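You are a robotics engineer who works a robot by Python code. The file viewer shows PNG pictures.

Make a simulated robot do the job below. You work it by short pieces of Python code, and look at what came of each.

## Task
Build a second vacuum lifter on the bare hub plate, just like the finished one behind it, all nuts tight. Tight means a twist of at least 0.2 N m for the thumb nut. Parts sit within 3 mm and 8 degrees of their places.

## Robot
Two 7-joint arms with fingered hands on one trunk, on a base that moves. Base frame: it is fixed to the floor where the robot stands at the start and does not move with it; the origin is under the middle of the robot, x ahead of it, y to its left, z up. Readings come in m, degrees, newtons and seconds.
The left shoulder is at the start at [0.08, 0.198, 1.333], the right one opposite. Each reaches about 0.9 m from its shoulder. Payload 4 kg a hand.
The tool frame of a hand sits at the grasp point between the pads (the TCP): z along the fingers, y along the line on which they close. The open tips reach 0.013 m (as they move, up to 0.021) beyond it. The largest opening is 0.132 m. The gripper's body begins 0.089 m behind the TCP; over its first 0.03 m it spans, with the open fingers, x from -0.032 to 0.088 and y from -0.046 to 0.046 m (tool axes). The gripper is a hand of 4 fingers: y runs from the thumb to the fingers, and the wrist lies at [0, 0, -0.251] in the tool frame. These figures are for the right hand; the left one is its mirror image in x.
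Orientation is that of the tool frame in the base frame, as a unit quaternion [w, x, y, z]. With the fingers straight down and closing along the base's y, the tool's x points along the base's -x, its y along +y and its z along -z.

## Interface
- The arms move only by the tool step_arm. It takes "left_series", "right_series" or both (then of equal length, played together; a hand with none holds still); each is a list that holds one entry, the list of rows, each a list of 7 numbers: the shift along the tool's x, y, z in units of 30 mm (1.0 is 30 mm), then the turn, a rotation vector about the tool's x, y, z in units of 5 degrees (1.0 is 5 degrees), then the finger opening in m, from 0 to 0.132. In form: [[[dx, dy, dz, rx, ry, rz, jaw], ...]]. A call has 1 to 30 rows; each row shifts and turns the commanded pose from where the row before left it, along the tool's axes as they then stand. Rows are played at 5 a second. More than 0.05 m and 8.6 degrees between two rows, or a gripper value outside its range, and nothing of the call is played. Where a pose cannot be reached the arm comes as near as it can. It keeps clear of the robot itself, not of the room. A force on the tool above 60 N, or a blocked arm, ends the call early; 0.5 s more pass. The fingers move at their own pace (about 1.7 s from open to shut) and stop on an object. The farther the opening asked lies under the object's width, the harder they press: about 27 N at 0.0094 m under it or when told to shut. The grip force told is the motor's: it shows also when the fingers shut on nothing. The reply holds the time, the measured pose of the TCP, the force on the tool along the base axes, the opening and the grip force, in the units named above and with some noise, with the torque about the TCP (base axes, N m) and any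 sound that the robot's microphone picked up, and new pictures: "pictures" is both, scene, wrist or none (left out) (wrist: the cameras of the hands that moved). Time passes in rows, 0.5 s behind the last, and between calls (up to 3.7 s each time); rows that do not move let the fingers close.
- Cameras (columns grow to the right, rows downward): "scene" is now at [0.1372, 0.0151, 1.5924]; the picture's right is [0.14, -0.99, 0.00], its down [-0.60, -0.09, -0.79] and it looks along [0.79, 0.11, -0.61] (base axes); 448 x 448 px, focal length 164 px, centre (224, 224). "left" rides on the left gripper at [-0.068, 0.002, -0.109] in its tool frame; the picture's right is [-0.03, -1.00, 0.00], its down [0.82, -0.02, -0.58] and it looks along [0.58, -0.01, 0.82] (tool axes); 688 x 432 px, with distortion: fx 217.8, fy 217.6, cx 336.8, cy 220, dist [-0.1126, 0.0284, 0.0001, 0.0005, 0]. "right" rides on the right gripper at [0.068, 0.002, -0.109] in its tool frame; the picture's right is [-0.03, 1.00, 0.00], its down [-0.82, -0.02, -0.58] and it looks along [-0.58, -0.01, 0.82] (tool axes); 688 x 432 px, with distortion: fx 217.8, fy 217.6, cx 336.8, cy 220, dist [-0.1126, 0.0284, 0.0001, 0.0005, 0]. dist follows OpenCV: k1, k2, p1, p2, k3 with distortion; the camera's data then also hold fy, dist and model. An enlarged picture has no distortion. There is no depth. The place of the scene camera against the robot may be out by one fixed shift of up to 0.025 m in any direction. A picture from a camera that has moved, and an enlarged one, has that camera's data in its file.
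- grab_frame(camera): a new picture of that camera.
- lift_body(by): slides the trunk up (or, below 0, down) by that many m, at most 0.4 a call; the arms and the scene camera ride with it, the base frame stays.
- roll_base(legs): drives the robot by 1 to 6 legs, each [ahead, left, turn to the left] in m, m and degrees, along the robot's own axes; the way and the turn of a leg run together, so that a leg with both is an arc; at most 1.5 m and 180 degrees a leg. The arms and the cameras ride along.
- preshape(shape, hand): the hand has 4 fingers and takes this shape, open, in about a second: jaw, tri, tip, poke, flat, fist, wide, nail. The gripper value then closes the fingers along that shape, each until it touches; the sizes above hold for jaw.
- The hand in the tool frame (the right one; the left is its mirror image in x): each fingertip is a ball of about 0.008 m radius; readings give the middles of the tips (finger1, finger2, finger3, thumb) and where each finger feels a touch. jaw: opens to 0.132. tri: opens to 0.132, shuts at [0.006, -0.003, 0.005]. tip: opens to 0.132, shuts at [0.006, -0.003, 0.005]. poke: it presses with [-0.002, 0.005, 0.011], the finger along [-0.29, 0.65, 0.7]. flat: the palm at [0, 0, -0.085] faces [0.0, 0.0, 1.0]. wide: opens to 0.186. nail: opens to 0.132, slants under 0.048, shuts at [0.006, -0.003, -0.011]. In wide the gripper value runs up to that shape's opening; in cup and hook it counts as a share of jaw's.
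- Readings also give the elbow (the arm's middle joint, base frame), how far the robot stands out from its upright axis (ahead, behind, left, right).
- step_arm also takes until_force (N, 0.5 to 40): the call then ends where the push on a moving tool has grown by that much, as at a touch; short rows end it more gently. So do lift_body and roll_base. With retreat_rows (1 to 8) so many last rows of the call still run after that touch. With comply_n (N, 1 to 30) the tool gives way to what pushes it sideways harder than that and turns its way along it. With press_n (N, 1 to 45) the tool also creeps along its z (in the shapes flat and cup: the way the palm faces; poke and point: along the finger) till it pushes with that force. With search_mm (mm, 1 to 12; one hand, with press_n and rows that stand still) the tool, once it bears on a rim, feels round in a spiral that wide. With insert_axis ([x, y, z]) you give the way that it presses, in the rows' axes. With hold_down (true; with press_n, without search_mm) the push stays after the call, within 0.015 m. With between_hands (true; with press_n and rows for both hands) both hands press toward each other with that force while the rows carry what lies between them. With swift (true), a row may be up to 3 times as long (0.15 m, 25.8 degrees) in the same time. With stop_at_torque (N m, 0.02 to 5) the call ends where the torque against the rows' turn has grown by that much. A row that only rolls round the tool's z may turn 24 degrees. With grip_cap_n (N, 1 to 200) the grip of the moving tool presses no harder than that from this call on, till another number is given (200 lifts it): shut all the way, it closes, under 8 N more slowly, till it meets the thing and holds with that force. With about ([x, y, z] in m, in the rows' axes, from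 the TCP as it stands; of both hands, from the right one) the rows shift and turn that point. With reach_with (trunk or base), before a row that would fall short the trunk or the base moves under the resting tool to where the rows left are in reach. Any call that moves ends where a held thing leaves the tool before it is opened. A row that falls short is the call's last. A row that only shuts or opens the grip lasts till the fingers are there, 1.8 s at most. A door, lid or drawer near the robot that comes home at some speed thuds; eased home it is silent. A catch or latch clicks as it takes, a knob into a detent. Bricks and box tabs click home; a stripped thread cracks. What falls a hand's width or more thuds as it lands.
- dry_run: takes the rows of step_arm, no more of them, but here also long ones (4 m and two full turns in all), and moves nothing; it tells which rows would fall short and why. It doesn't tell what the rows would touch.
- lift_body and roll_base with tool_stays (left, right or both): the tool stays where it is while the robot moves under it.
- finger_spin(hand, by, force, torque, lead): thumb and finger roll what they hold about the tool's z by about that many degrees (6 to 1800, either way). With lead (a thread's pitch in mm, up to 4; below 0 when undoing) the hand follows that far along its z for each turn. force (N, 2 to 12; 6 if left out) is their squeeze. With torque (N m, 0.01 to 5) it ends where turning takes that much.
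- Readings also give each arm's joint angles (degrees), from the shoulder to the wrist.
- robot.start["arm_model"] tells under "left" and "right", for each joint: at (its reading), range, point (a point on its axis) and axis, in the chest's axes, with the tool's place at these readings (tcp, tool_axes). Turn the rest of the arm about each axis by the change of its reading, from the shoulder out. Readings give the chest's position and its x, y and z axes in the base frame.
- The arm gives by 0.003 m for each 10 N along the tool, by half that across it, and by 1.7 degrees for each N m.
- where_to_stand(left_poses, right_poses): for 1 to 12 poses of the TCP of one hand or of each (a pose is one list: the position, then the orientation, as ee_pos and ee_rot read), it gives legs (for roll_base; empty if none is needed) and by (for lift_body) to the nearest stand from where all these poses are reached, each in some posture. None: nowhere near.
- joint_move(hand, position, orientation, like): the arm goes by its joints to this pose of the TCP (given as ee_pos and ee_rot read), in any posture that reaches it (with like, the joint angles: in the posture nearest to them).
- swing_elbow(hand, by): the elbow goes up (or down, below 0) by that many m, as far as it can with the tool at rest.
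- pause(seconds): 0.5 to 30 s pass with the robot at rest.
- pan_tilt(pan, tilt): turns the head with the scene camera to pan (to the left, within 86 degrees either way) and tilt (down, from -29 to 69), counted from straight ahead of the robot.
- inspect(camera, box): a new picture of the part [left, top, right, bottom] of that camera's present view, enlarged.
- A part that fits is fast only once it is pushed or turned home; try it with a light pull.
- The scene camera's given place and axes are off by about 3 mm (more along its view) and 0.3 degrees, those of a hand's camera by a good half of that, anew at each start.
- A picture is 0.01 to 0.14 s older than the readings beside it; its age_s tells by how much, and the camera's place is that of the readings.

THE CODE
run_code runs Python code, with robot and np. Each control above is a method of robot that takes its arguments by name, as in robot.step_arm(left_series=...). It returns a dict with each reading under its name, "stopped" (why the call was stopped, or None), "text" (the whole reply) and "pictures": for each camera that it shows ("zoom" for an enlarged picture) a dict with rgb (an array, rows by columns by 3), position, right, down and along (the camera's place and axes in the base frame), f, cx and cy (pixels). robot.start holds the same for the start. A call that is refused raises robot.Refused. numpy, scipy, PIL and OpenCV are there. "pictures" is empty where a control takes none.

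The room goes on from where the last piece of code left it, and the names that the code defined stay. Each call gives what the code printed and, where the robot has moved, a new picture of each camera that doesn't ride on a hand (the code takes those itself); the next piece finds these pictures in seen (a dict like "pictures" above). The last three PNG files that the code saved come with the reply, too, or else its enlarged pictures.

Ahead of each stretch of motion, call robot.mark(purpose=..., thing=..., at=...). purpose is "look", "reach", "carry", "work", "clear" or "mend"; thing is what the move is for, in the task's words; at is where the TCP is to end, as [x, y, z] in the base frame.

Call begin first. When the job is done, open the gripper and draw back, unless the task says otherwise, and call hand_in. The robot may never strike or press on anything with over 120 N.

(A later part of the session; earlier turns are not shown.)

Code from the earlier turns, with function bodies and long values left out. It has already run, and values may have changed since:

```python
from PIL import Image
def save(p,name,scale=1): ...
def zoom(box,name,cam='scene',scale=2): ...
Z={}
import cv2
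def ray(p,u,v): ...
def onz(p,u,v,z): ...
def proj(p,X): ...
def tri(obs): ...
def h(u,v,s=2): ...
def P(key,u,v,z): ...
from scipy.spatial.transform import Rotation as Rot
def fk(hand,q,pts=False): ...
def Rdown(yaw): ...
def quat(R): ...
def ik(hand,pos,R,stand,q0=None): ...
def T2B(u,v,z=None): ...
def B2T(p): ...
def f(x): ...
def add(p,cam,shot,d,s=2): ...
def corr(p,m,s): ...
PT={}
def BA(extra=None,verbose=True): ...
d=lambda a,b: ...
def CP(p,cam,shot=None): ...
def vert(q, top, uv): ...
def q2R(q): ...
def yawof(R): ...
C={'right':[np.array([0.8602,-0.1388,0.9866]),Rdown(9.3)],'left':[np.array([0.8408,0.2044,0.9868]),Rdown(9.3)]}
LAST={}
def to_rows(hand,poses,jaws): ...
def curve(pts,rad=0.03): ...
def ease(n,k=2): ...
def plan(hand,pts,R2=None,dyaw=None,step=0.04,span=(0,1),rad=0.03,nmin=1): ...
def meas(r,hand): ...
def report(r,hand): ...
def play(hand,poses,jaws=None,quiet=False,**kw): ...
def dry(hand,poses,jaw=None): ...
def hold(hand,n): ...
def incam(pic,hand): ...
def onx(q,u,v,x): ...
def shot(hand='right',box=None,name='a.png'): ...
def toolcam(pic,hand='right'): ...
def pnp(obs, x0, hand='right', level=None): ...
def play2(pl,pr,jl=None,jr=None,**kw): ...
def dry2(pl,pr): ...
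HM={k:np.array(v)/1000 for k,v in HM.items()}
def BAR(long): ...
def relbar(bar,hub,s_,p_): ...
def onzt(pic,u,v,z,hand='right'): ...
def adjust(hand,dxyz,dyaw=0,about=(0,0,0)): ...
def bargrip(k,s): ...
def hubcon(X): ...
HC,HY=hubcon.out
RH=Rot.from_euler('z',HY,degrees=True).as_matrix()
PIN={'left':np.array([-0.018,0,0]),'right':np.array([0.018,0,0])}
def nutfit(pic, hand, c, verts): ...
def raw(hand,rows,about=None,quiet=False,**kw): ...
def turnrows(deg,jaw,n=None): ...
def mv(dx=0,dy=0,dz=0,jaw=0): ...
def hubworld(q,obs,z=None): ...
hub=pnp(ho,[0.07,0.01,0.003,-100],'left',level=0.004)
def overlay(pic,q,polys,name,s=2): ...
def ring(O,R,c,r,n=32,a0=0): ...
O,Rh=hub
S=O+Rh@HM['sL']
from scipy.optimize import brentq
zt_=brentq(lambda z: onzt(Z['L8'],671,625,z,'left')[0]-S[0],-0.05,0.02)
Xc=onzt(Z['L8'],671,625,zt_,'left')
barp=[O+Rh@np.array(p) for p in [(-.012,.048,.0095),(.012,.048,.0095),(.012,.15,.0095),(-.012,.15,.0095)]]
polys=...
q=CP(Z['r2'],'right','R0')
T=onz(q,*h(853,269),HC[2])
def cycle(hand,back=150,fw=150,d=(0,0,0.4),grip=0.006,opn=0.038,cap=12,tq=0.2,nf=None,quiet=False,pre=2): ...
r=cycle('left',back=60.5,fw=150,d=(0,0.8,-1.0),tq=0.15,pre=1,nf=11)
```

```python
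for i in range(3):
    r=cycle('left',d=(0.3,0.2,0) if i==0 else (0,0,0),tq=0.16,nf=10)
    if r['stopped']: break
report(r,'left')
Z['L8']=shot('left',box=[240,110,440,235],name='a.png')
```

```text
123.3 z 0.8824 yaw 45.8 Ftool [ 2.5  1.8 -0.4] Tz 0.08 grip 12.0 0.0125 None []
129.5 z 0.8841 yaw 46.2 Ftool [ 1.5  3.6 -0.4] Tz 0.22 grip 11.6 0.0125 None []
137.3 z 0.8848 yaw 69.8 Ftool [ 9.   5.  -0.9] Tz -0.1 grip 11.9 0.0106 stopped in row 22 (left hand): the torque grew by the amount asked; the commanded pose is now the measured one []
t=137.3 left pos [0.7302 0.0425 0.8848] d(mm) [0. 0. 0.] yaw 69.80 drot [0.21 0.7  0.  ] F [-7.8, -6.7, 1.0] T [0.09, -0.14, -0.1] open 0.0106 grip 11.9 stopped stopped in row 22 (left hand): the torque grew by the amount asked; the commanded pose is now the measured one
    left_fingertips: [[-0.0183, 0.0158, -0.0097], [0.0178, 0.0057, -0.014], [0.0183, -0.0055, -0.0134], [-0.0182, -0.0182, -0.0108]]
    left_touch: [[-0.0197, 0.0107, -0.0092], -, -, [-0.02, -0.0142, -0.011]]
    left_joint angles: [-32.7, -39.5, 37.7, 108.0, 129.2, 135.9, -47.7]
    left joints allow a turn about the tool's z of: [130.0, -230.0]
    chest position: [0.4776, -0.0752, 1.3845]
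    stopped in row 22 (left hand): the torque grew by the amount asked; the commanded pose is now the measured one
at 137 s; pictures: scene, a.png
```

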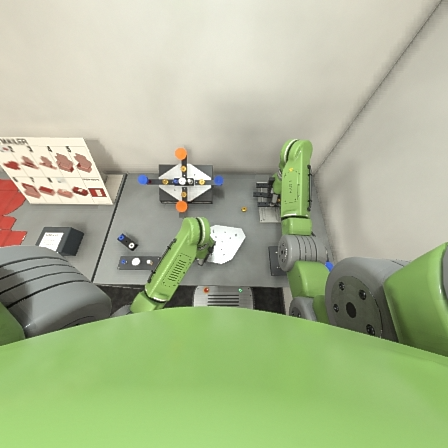

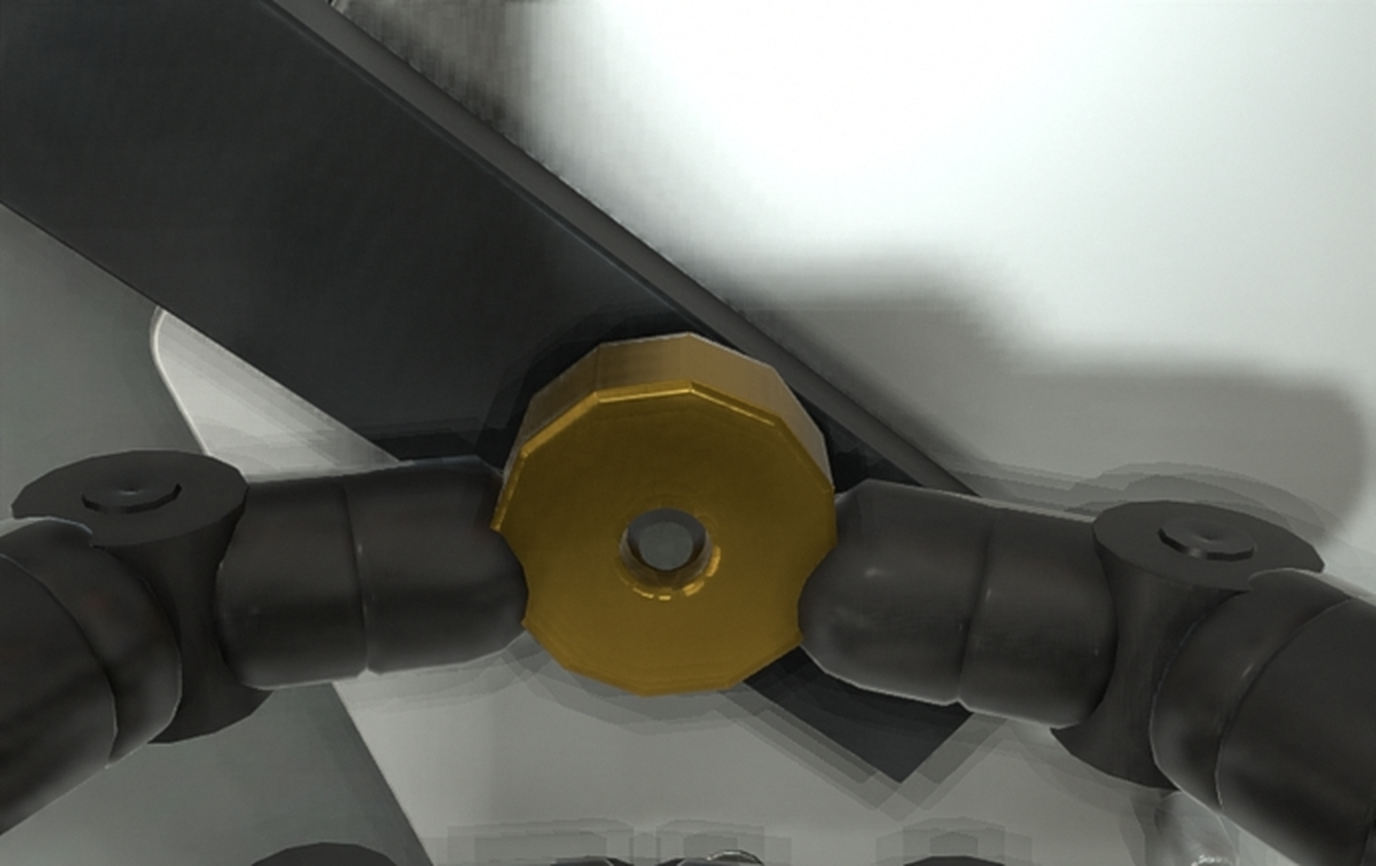

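```python
X,a=nutfit(Z['L8'],'left',(665,552),[(490,527),(837,538),(648,696),(727,687),(566,669),(519,453),(826,467)])
back=(15-a)%30
if back<12: back+=30
print(back)
Xc=onzt(Z['L8'],665,552,-0.0158,'left'); print(Xc)
dx,dy=(Xc[:2]-[-0.0177,0.00025])*1000
rows=mv(dx*0.5,dy*0.5,0,0.038)+mv(dx*0.5,dy*0.5,0,0.038)+mv(jaw=0.038)+[[0,0,0,0,0,-back/4/5,0.038] for i in range(4)]+mv(dz=1.0,jaw=0.038)
r=raw('left',rows,about=PIN['left'],swift=True)
Z['L8']=shot('left',box=[240,110,440,235],name='a.png')
```

```text
nut top [-20.85  -0.85 -14.3 ] corner angle from tool x 3.7
41.342871971551965
[-0.0216 -0.0008 -0.0158]
t=139.3 left pos [0.7471 0.049  0.8823] d(mm) [ 1.8  3.1 -1.5] yaw 111.86 drot [0.01 0.83 0.72] F [-0.2, 0.3, -0.7] T [-0.04, -0.02, 0.0] open 0.0378 grip 0.0 stopped None
    left_fingertips: [[-0.0183, 0.0276, -0.0117], [0.0177, 0.0269, -0.0107], [0.0177, -0.027, -0.0112], [-0.0186, -0.0267, -0.0116]]
    left_joint angles: [-29.7, -33.6, 32.5, 109.0, 126.6, 139.6, -11.2]
    left joints allow a turn about the tool's z of: [170.0, -190.0]
    chest position: [0.4775, -0.0737, 1.3826]
at 139 s; pictures: scene, a.png
```

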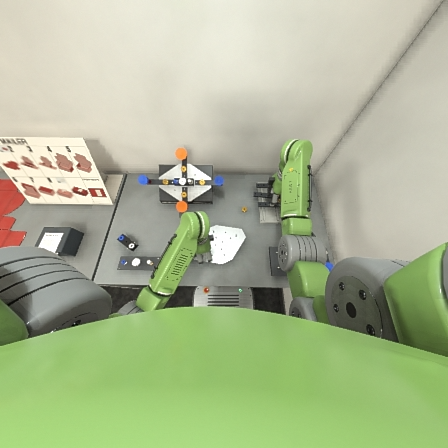

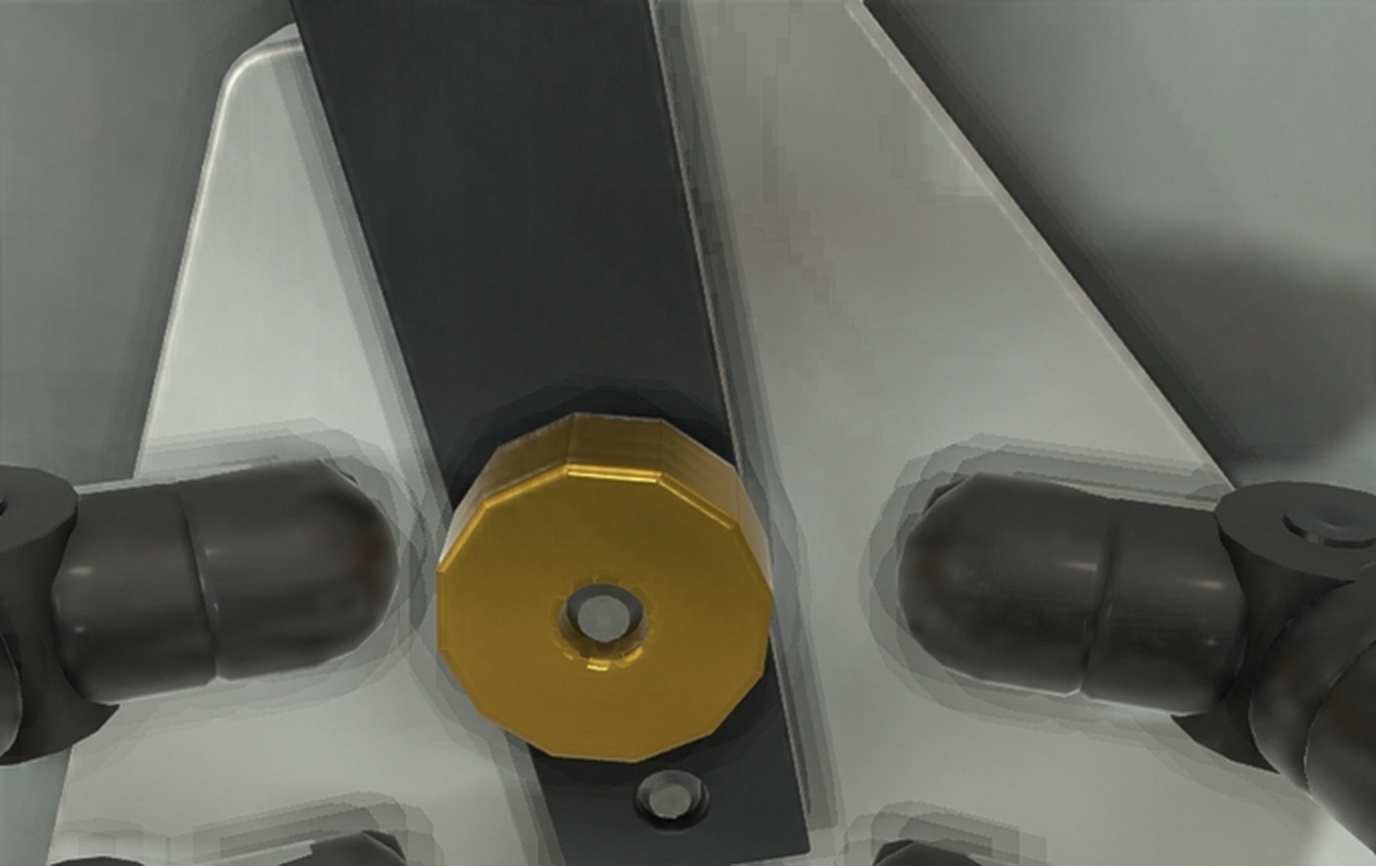

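```python
X,a=nutfit(Z['L8'],'left',(603,624),[(438,569),(773,598),(439,651),(762,680),(550,757),(634,763),(481,717),(712,736)])
Rn=meas(r,'left')[1]; tilt=Rot.from_matrix(Rn.T@Rdown(yawof(Rn))).as_rotvec(); print(np.degrees(tilt))
dx,dy=(X[:2]-[-0.0179,0.00025])*1000
rows=[[dx/60,dy/60,0.01,np.degrees(tilt[0])/10*0.8,np.degrees(tilt[1])/10*0.8,(a-15 if a>0 else a+15)/10,0.038]]*2+mv(jaw=0.0)*3
r=raw('left',rows,about=PIN['left'],grip_cap_n=20)
Z['L8']=shot('left',box=[240,110,440,235],name='a.png')
```

```text
nut top [-16.14   3.62 -16.99] corner angle from tool x -11.2
[ 0.7652  0.3129 -0.0021]
t=141.9 left pos [0.7435 0.0461 0.8827] d(mm) [ 1.9  3.4 -0.6] yaw 107.98 drot [0.17 0.85 0.65] F [-0.2, 1.3, 0.2] T [-0.05, -0.01, -0.02] open 0.0106 grip 20.3 stopped None
    left_mean force: [-0.18, -0.04, 0.34]
    left_fingertips: [[-0.0175, 0.0184, -0.01], [0.0174, 0.0065, -0.0122], [0.0178, -0.0052, -0.012], [-0.0192, -0.0184, -0.0118]]
    left_touch: [[-0.0176, 0.0135, -0.0102], -, -, [-0.0174, -0.0129, -0.0109]]
    left_joint angles: [-31.3, -34.4, 32.4, 109.9, 127.1, 138.3, -12.8]
    left joints allow a turn about the tool's z of: [170.0, -190.0]
    chest position: [0.4778, -0.0735, 1.3826]
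at 142 s; pictures: scene, a.png
```

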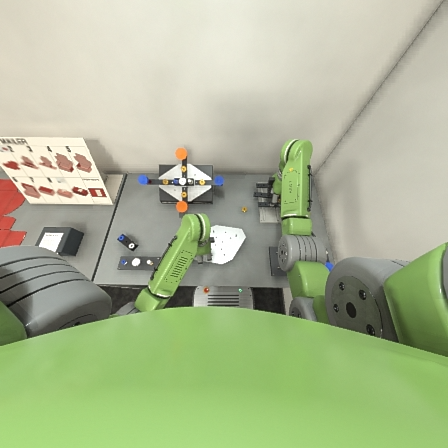

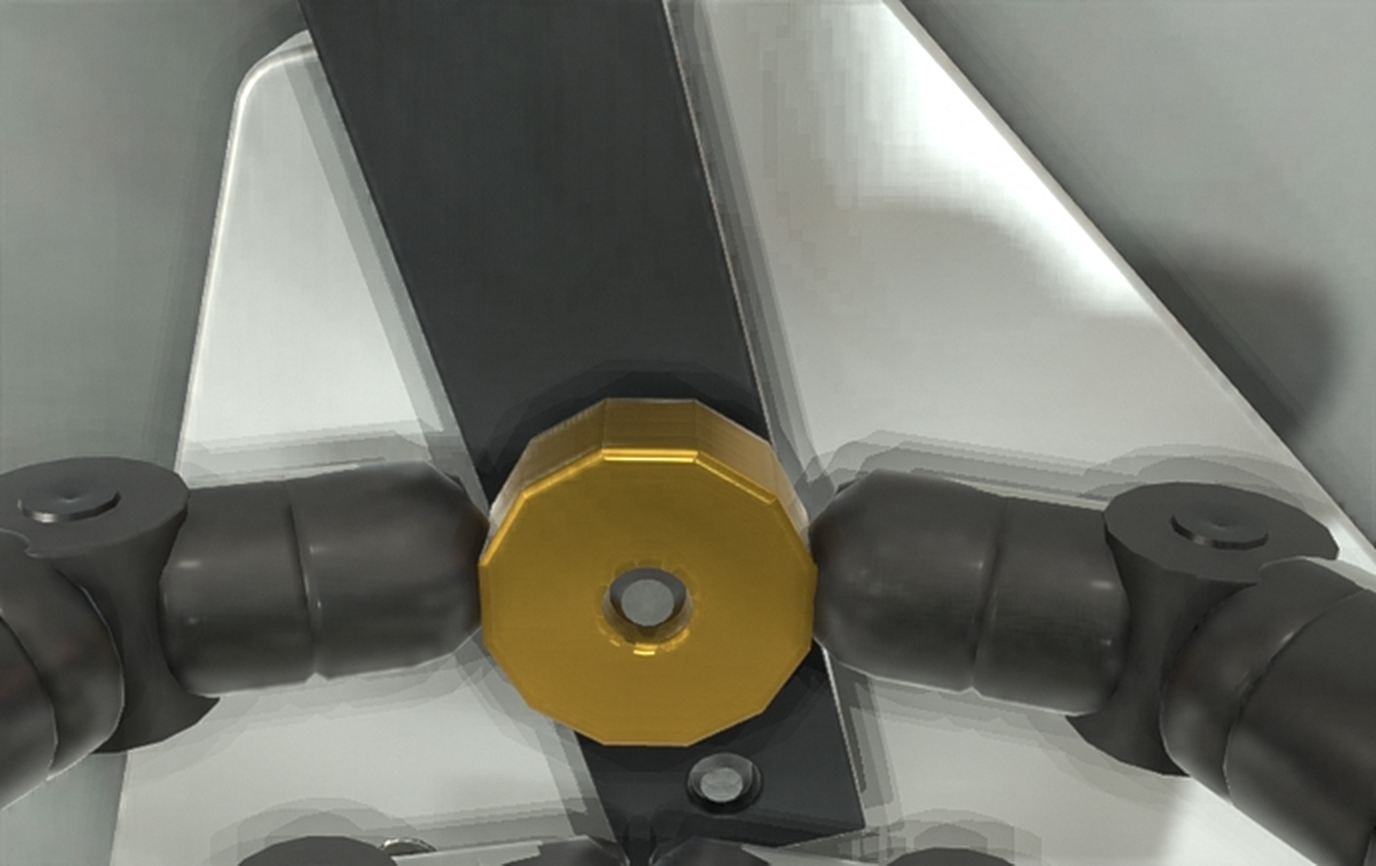

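```python
def nutT(r,hand):
    p,R=meas(r,hand); F=np.array(r[hand+'_ft_force']); T=np.array(r[hand+'_ft_torque'])
    return round(float((T+np.cross(-R@PIN[hand],F))[2]),3)
rows=mv(jaw=0.0)*2+[[0,0,0,0,0,0.4,0.0]]*18
r=raw('left',rows,about=PIN['left'],stop_at_torque=0.28); print('torque about the nut',nutT(r,'left'))
Z['L8']=shot('left',box=[240,110,440,235],name='a.png')
```

```text
t=148.1 left pos [0.7336 0.0453 0.8833] d(mm) [3.1 2.5 0.2] yaw 74.56 drot [0.23 0.95 3.23] F [2.1, -0.4, -0.4] T [-0.06, 0.05, 0.2] open 0.0086 grip 20.2 stopped stopped in row 20 (left hand): the torque grew by the amount asked; the commanded pose is now the measured one
    left_fingertips: [[-0.0177, 0.0167, -0.0109], [0.0174, 0.0065, -0.0122], [0.0178, -0.0052, -0.012], [-0.0177, -0.0177, -0.0108]]
    left_touch: [[-0.0198, 0.0135, -0.011], -, -, [-0.0163, -0.0121, -0.0112]]
    left_joint angles: [-32.5, -38.7, 36.6, 108.4, 128.9, 135.8, -43.2]
    left joints allow a turn about the tool's z of: [140.0, -220.0]
    chest position: [0.4788, -0.074, 1.3827]
    stopped in row 20 (left hand): the torque grew by the amount asked; the commanded pose is now the measured one
torque about the nut 0.238
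at 148 s; pictures: scene, a.png
```

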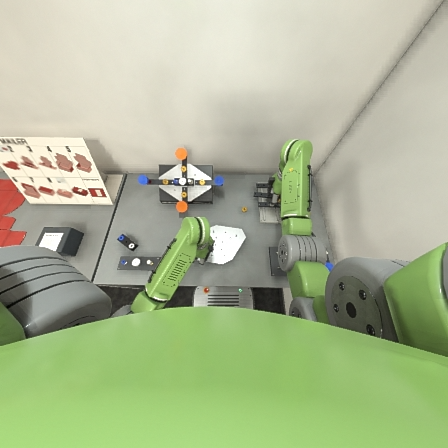

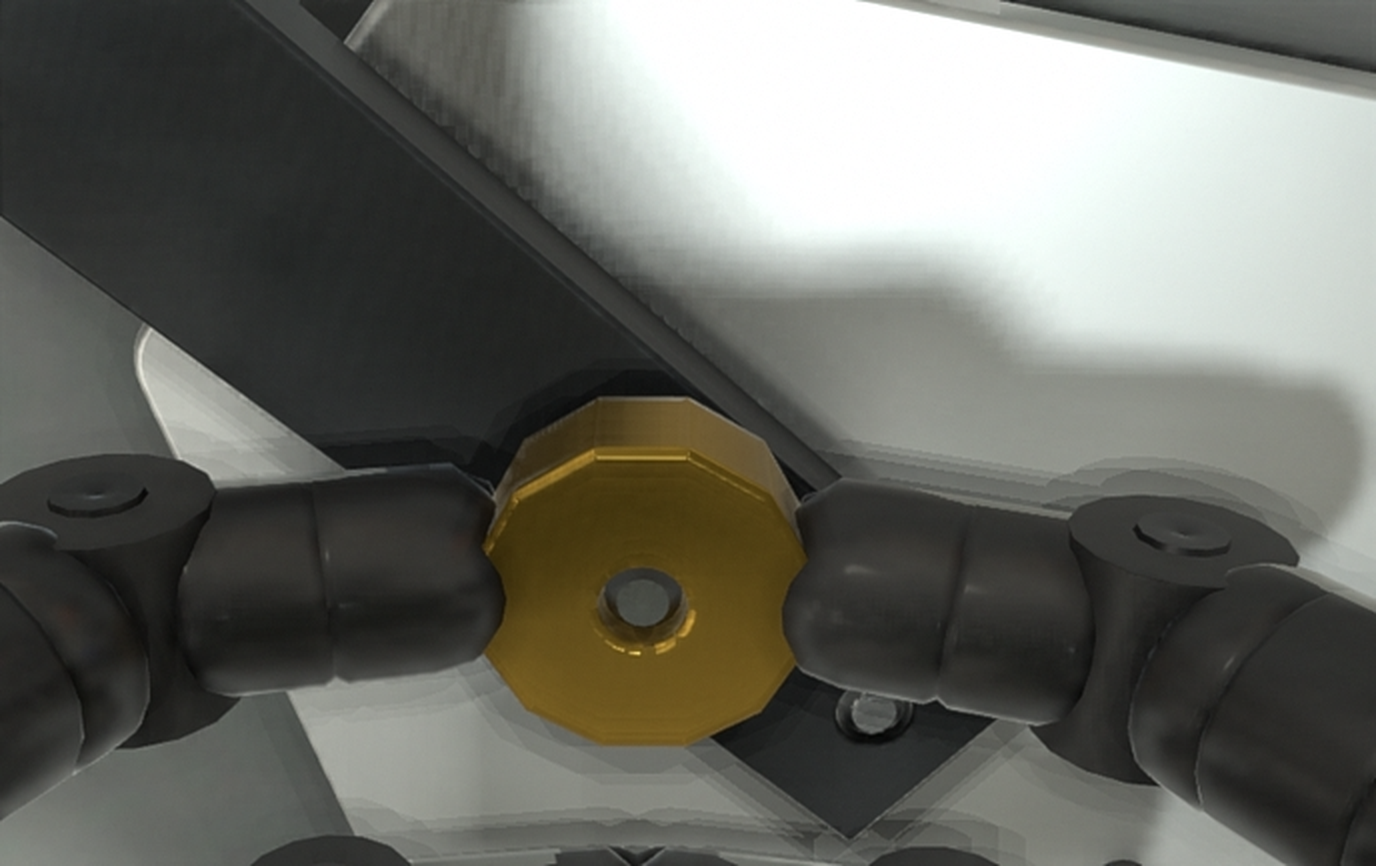

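```python
p,R=meas(LAST['r'],'left'); C['left']=[p,Rdown(yawof(R))]
r=raw('left',[[0,0,0,0,0,0.4,0.0]]*9,about=PIN['left'],stop_at_torque=0.13); print('torque about the nut',nutT(r,'left'))
Z['L8']=shot('left',box=[240,110,440,235],name='a.png')
```

```text
t=150.0 left pos [0.7316 0.046  0.8821] d(mm) [ 0.9 -0.4 -1.2] yaw 67.00 drot [0.55 0.21 2.43] F [1.2, 0.5, 0.4] T [0.02, 0.01, 0.27] open 0.0087 grip 19.8 stopped stopped in row 5 (left hand): the torque grew by the amount asked; the commanded pose is now the measured one
    left_fingertips: [[-0.0179, 0.018, -0.0107], [0.0174, 0.0065, -0.0122], [0.0178, -0.0052, -0.012], [-0.0184, -0.0154, -0.011]]
    left_touch: [[-0.0189, 0.0132, -0.0112], -, -, [-0.0168, -0.0119, -0.0111]]
    left_joint angles: [-32.6, -39.6, 37.7, 107.9, 129.1, 135.2, -50.2]
    left joints allow a turn about the tool's z of: [130.0, -230.0]
    chest position: [0.4788, -0.0738, 1.3829]
    stopped in row 5 (left hand): the torque grew by the amount asked; the commanded pose is now the measured one
torque about the nut 0.286
at 150 s; pictures: scene, a.png
```

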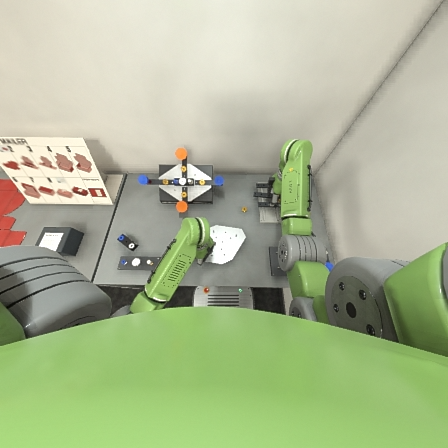

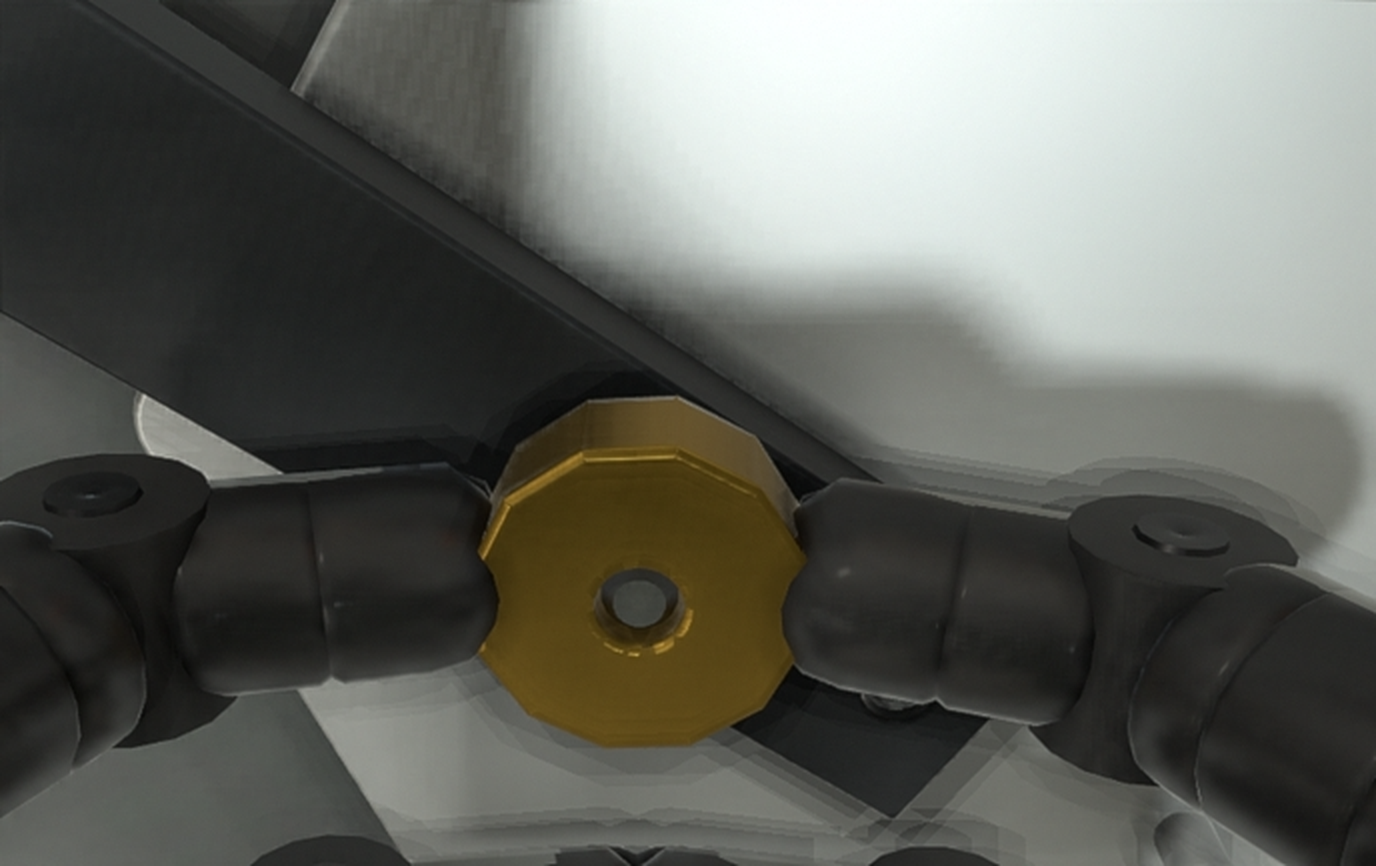

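```python
Z['Sm']=zoom([100,215,175,290],'a.png')
```

```text
at 150 s; pictures: a.png
```

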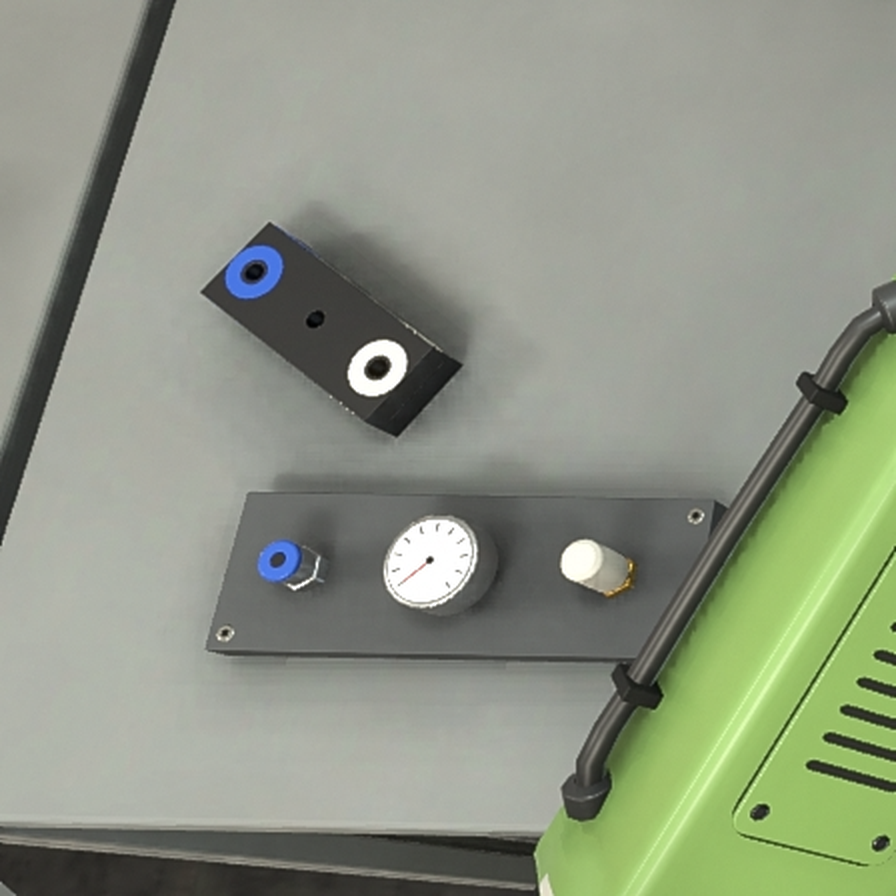

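```python
add(Z['Sm'],'scene','Sm',dict(mb=(254,271),mc=(315,319),mw=(378,368),fit=(278,560),gau=(430,560),sil=(581,560),fs1=(225,633),fs2=(695,516),mk1=(201,292),mk2=(270,223),mk3=(434,347),mk4=(366,420)))
add(Z['r1'],'right','R0',dict(mb=(843,674),mc=(752,644),mw=(659,612),fit=(985,463),gau=(686,511),sil=(405,574),fs1=(1080,290),mk1=(955,649),mk2=(790,717),mk3=(545,637)))
add(Z['man'],'scene','S0',dict(sil=(596,385),fs2=(665,392)))
add(Z['R3d'],'right','R3',dict(fs2=(797,657)))
s=BA(hubcon)
for k in ('mb','mc','mw','mk1','mk2','mk3','fit','gau','sil','fs1','fs2'): print(k,PT[k])
print(d('mb','mw'),d('mk1','mk2'),d('mk2','mk3'),np.degrees(np.arctan2(*(PT['mb']-PT['mw'])[[1,0]])))
```

```text
resid S0 kFL [-1.5  0. ]
resid S0 a4c2 [ 1.5 -0.3]
resid L4 scrF [-1.7  0.3]
scene [  0.6   1.1   1.   -0.6  -2.8   2.9  -0.3 -10.3 -17.8]
right [-0.7  1.2  1.5  0.6 -0.6  0.1]
left [ 2.1 -0.6 -0.6 -0.3 -1.  -3.7]
mb [0.7402 0.4259 0.8843]
mc [0.7261 0.3957 0.8844]
mw [0.7117 0.3656 0.8845]
mk1 [0.7292 0.442  0.8845]
mk2 [0.7592 0.4275 0.8847]
mk3 [0.7226 0.3486 0.8842]
fit [0.6391 0.3671 0.8944]
gau [0.647  0.3125 0.8986]
sil [0.6544 0.2573 0.9062]
fs1 [0.6138 0.3878 0.8745]
fs2 [0.6793 0.2372 0.8757]
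66.69 33.29 86.96 64.78669439463671
at 150 s; pictures: none, as the robot has not moved
```

```python
p,R=meas(LAST['r'],'left'); C['left']=[p,R]
G=np.r_[PT['mc'][:2],0.95]
robot.mark(purpose='clear',thing='thumb nut',at=[float(x) for x in G])
ps=hold('left',3)+plan('left',[np.r_[p[:2],0.96],G+[0,0,0.01],G],Rdown(64.8),rad=0.04,step=0.04)
r=play('left',ps,[0.038]*8+[0.06]*(len(ps)-8))
Z['R5']=shot('right',box=[240,110,440,240],name='a.png'); Z['S10']=zoom([170,200,270,300],'b.png')
```

```text
t=153.3 left pos [0.7308 0.1909 0.9614] d(mm) [   4.7 -204.8   11.4] yaw 65.60 drot [0.23 0.28 0.8 ] F [1.6, -0.5, -0.1] T [0.0, 0.02, 0.02] open 0.0582 grip 0.1 stopped None
    left_fingertips: [[-0.0177, 0.0376, -0.0036], [0.0178, 0.0376, -0.0027], [0.0176, -0.0381, -0.0037], [-0.0189, -0.0376, -0.0028]]
    left_joint angles: [5.6, -57.4, 65.2, 104.3, 120.5, 146.8, -98.7]
    left hand out of reach, approached as far as the arm can: row 10 (row 10: the arm would meet the robot's body; short by 0.022 m and 0.0 degrees)
    left joints allow a turn about the tool's z of: [40.0, -280.0]
    chest position: [0.4786, -0.0737, 1.3829]
at 153 s; pictures: scene, a.png, b.png
```

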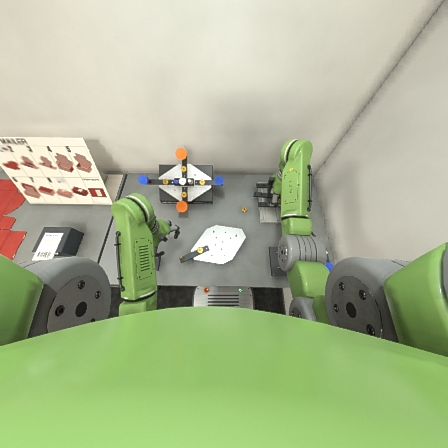

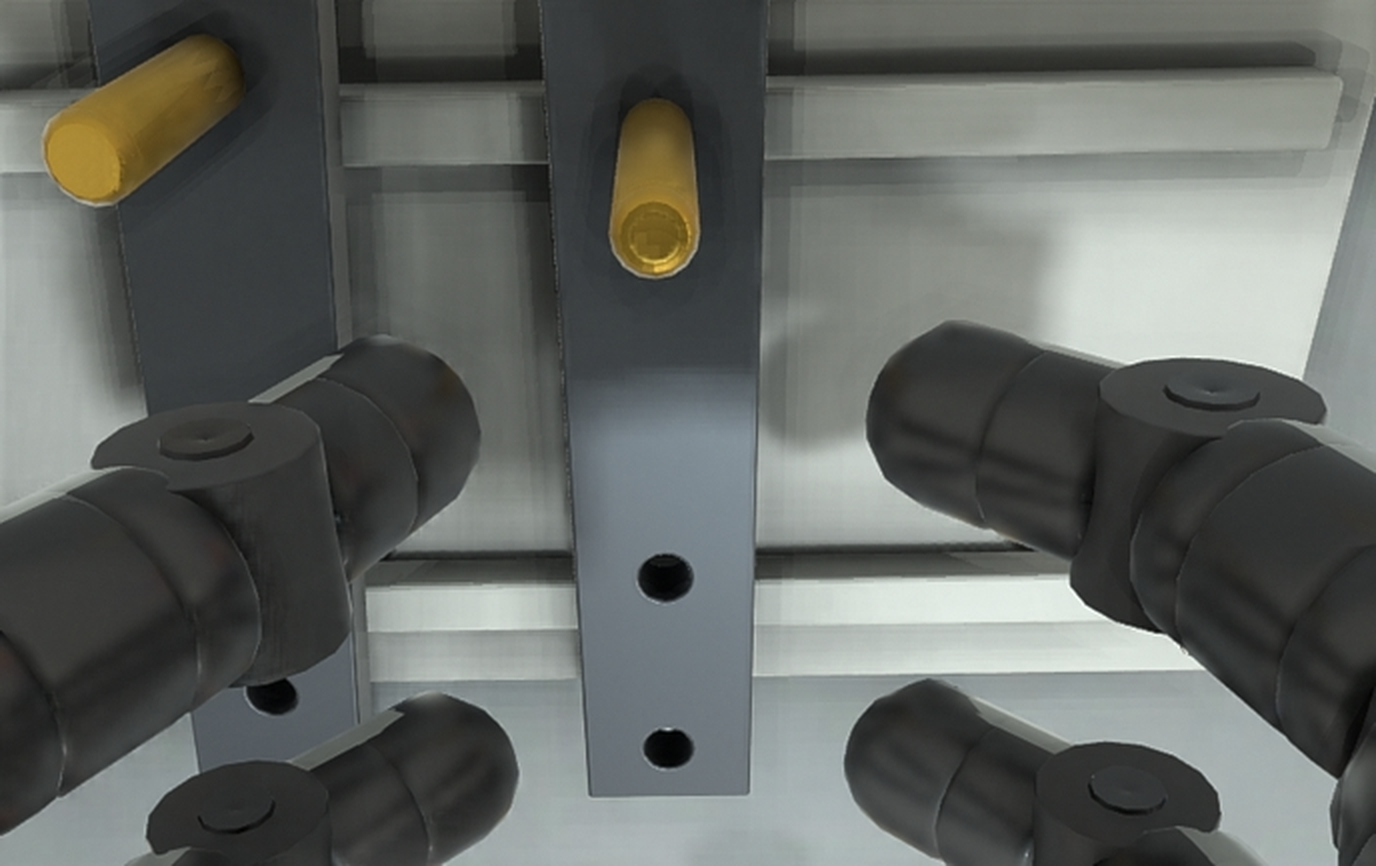

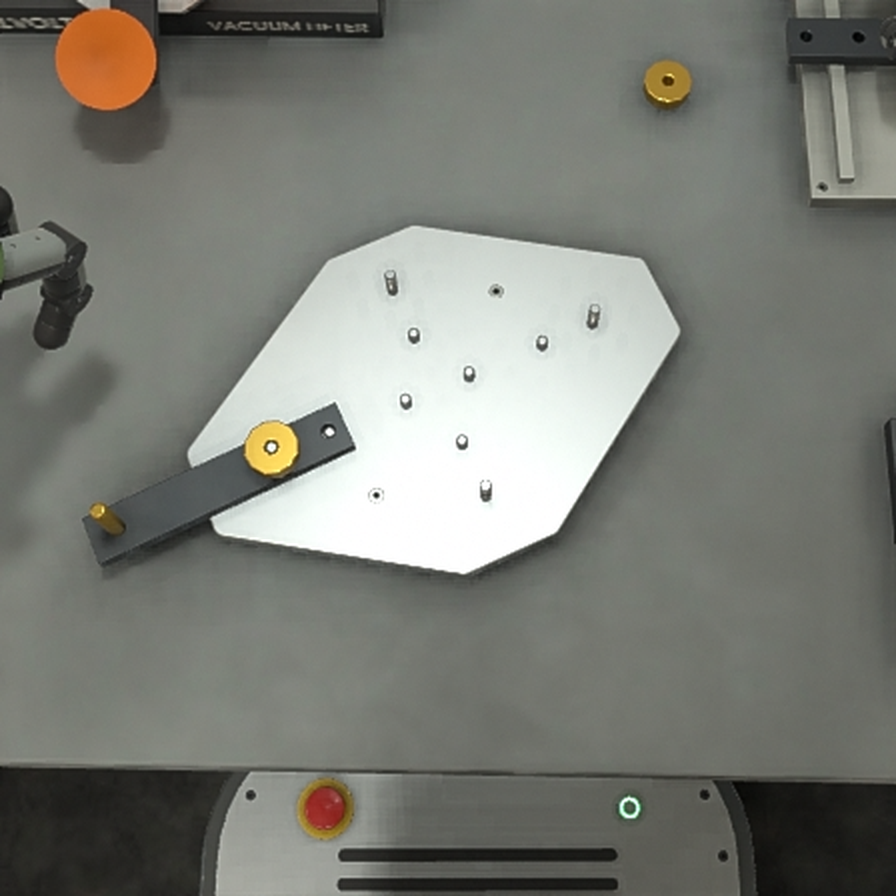

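```python
p,R=meas(LAST['r'],'left'); C['left']=[p,R]
x=hubworld(CP(Z['S10'],'scene'),dict(sB=(390.5,276.5),pB=(413.5,333),scrB=(496,291),sR=(595,311),pR=(542.5,340),cR=(468.5,371.5),cL=(405.5,399),pF=(461.5,439.5),sF=(485.5,486.5),scrF=(376.5,495),sL=(271,447),pL=(328,431.5)))
def sethub(x):
    global HC,HY,RH
    HC=np.r_[x[:2],HC[2]]; HY=x[2]; RH=Rot.from_euler('z',HY,degrees=True).as_matrix()
sethub(x)
B=BAR(False); pic=Z['R5']
bar=pnp([(pic,B['h1'],668,749),(pic,B['h2'],665,578),(pic,B['t'],654,234),(pic,B['iL'],590,796),(pic,B['iR'],749,794)],[-0.05,0,0.052,180],level=0.002)
def grasp_bar(bar,s,zc=0.0031):
    o,Rb=bar; g=o+Rb@np.array([s,0,0]); ex=Rb[:,0]; a=np.degrees(np.arctan(ex[1]/ex[0]))
    c,R=C['right']; p=c+R@(g-[0,0.0014,zc]); return p,Rot.from_euler('z',-a,degrees=True).as_matrix()@R
p,R=grasp_bar(bar,0.049); print(p-C['right'][0],yawof(R))
robot.mark(purpose='reach',thing='short arm',at=[float(v) for v in p])
ps=plan('right',[p+[0,0,0.03],p],R,span=(0,0.5),step=0.012); dry('right',ps)
r=play('right',ps,until_force=4)
Z['g3']=shot(box=[240,110,440,270],name='a.png')
```

```text
hub world [ 0.7849 -0.0088 33.1084] rms 0.32
pnp [-50.91  -1.02  54.29] yaw,tilt [179.53   0.    -0.01] rms 0.25
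[ 0.0017  0.0022 -0.0512] 98.13152880827299
every row is in reach
t=155.8 right pos [ 1.0125 -0.2189  0.8974] d(mm) [-1.8 -1.   3.6] yaw 98.19 drot [-0.02  0.32  0.06] F [0.0, 0.5, 0.0] T [0.0, 0.0, -0.02] open 0.0322 grip 0.0 stopped None
    right_fingertips: [[0.018, 0.0247, 0.0062], [-0.0172, 0.0253, 0.0048], [-0.0175, -0.0243, 0.0049], [0.0176, -0.0254, 0.005]]
    right_joint angles: [4.4, -9.6, 57.0, 52.6, 136.4, 124.7, -47.0]
    right joints allow a turn about the tool's z of: [230.0, -130.0]
    chest position: [0.4785, -0.0738, 1.3829]
at 156 s; pictures: scene, a.png
```

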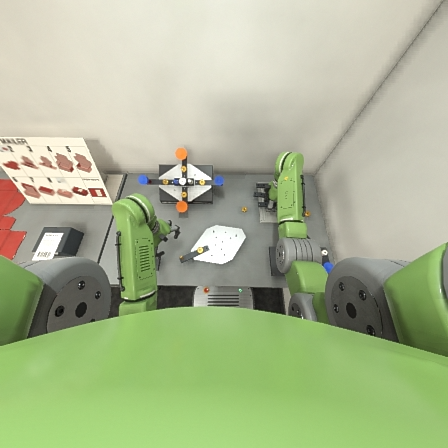

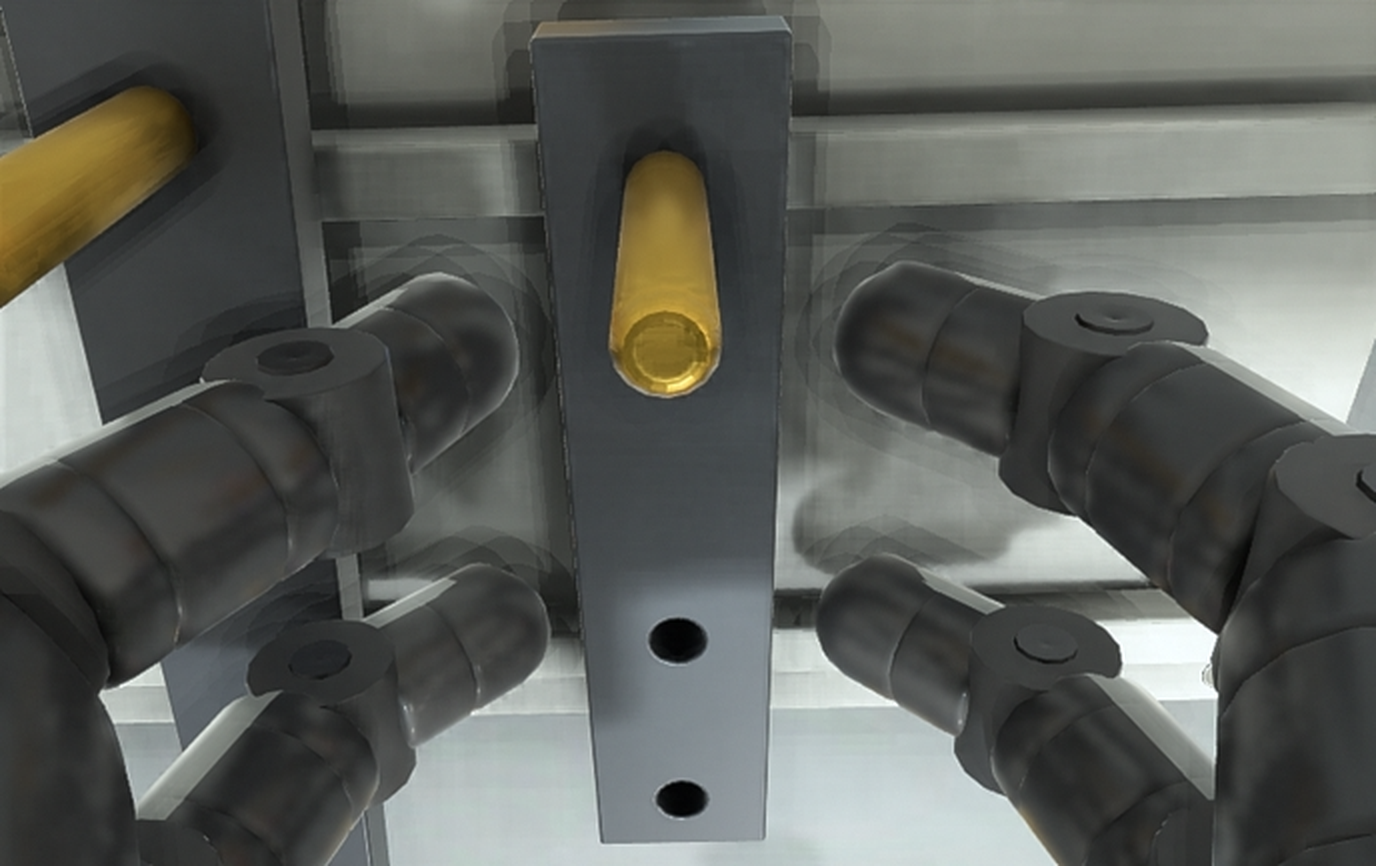

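```python
pic=Z['g3']
bar=pnp([(pic,B['h1'],682,799),(pic,B['h2'],678,640),(pic,B['t'],666,353),(pic,B['iL'],600,843),(pic,B['iR'],764,839),(pic,B['oL'],530,39),(pic,B['oR'],792,29)],[-0.05,0,0.003,180],level=0.002)
dz=float(np.clip(bar[0][2]-0.0029,0,0.003)); print(dz)
c,R=C['right']; p=c+R@np.array([0,0,dz])
r=play('right',[(p,R)]*3,[0.034,0.0,0.0],grip_cap_n=24)
Z['g3']=shot(box=[240,110,440,270],name='a.png')
```

```text
pnp [-48.03   0.38   4.59] yaw,tilt [180.     0.06   0.15] rms 0.8
0.0016920590551914774
t=157.4 right pos [ 1.012  -0.2195  0.8915] d(mm) [-2.3 -1.6 -0.6] yaw 98.19 drot [-0.02  0.32  0.06] F [0.4, -0.5, 0.5] T [0.0, -0.03, -0.02] open 0.0192 grip 23.7 stopped None
    right_mean force: [0.28, -0.02, 0.43]
    right_fingertips: [[0.0178, 0.0171, 0.0048], [-0.018, 0.0171, 0.005], [-0.0172, -0.0171, 0.0043], [0.0189, -0.0157, 0.0043]]
    right_touch: [[0.018, 0.0132, 0.005], [-0.0176, 0.0125, 0.0055], [-0.0182, -0.0121, 0.004], [0.0175, -0.0108, 0.0044]]
    right_joint angles: [4.4, -9.6, 56.6, 52.7, 136.7, 124.2, -46.7]
    right joints allow a turn about the tool's z of: [230.0, -130.0]
    chest position: [0.4786, -0.0739, 1.3829]
at 157 s; pictures: scene, a.png
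```

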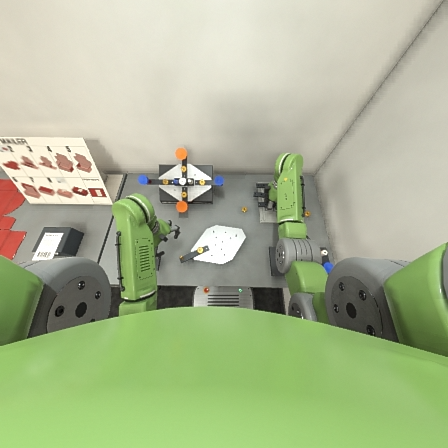

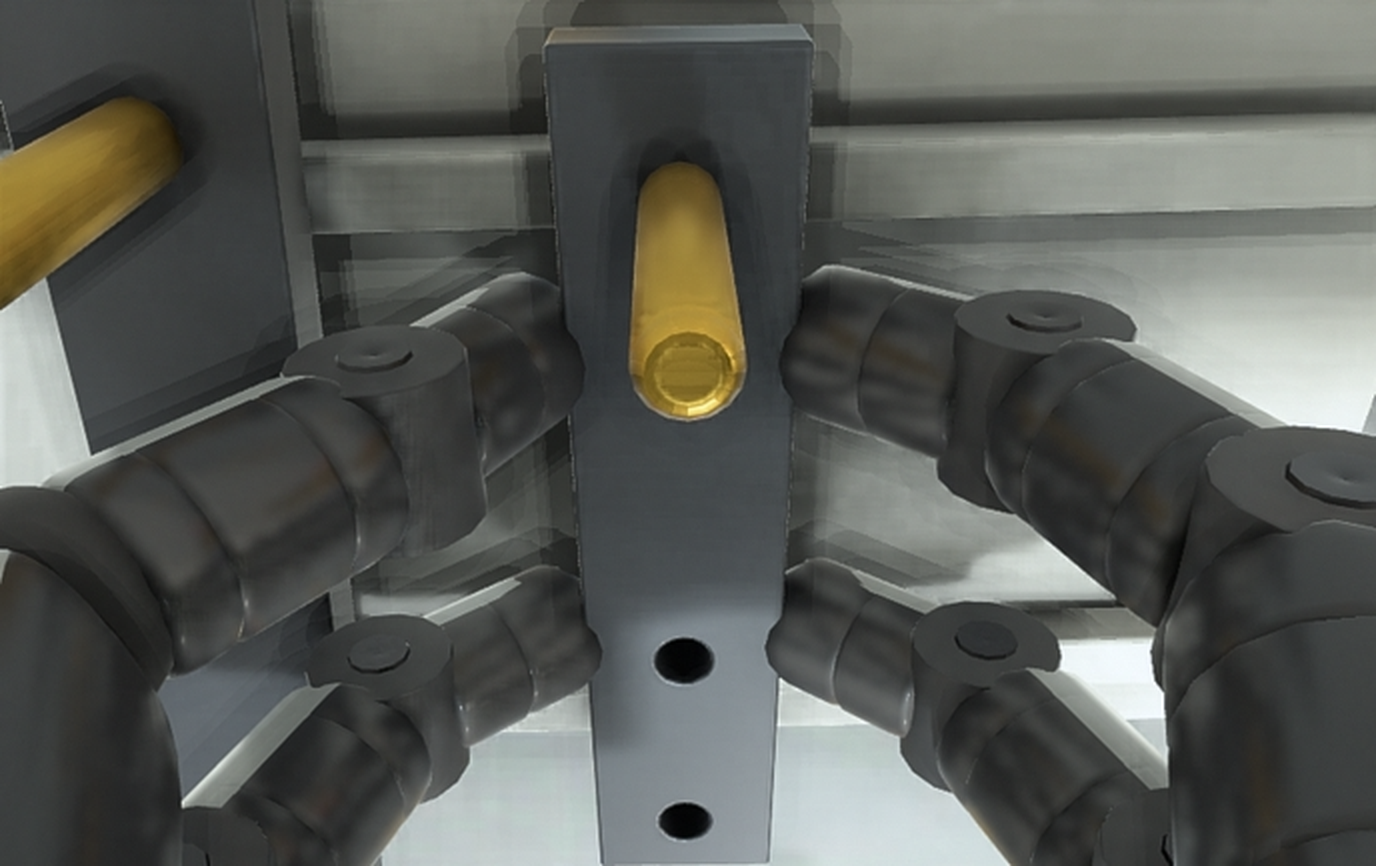

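```python
pic=Z['g3']
bar=pnp([(pic,B['h1'],685,821),(pic,B['h2'],684,661),(pic,B['t'],688,374),(pic,B['iL'],601,863),(pic,B['iR'],769,862),(pic,B['oL'],545,44),(pic,B['oR'],812,39)],[-0.05,0,0.003,180],level=0.002)
C['right'][0]=C['right'][0]+[-0.0015,-0.001,0.0005]
def place_pose(bar,s_,p_,gap):
    o,Rb=bar; dirw=RH@(HM[s_]-HM[p_]); aw=np.degrees(np.arctan2(dirw[1],dirw[0]))
    ex=Rdown(0)@Rb[:,0]; a0=np.degrees(np.arctan2(ex[1],ex[0])); R=Rdown(aw-a0)
    return HC+RH@HM[s_]+[0,0,gap+0.009]-R@(o+Rb@B['h2']),R
G,Rr=place_pose(bar,'sF','pF',0.006); print(G,yawof(Rr))
c=C['right'][0]
ps=plan('right',[np.r_[c[:2],0.955],np.r_[G[:2],0.945],G],Rr,span=(0.12,0.9),rad=0.04,step=0.035); print(len(ps)); dry('right',ps)
```

```text
pnp [-48.06   0.82   0.56] yaw,tilt [179.3    0.08   0.07] rms 0.78
[ 0.7203 -0.0526  0.9131] 33.80836251209127
14
every row is in reach
at 157 s; pictures: scene
```

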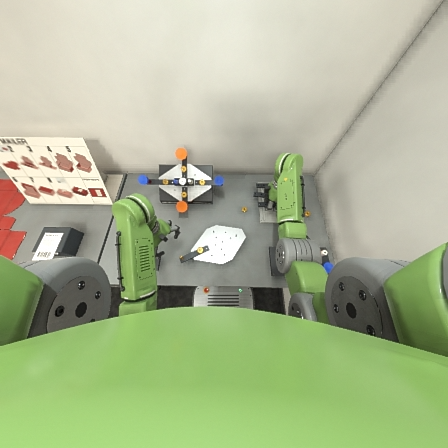

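```python
robot.mark(purpose='carry',thing='short arm',at=[float(G[0]),float(G[1]),0.888])
r=play('right',ps+[ps[-1]])
R6=shot(name='a.png'); Z['R6']=shot(box=[240,110,440,275],name='b.png'); Z['R6b']=shot(box=[240,235,440,350],name='c.png')
```

```text
t=161.2 right pos [ 0.7209 -0.0563  0.9154] d(mm) [ 0.6 -3.7  2.3] yaw 34.08 drot [0.19 0.18 0.27] F [-0.2, 1.1, -1.2] T [-0.02, 0.0, 0.02] open 0.0193 grip 24.1 stopped None
    right_fingertips: [[0.0178, 0.0171, 0.0048], [-0.018, 0.0171, 0.005], [-0.0172, -0.0171, 0.0043], [0.0189, -0.0157, 0.0043]]
    right_touch: [[0.0173, 0.0129, 0.0044], [-0.0184, 0.0123, 0.0043], [-0.0185, -0.0114, 0.0032], [0.0181, -0.0117, 0.0041]]
    right_joint angles: [-46.5, -39.3, 43.5, 107.1, 122.9, 144.6, 54.4]
    right joints allow a turn about the tool's z of: [130.0, -240.0]
    chest position: [0.4763, -0.0729, 1.385]
at 161 s; pictures: scene, a.png, b.png, c.png
```

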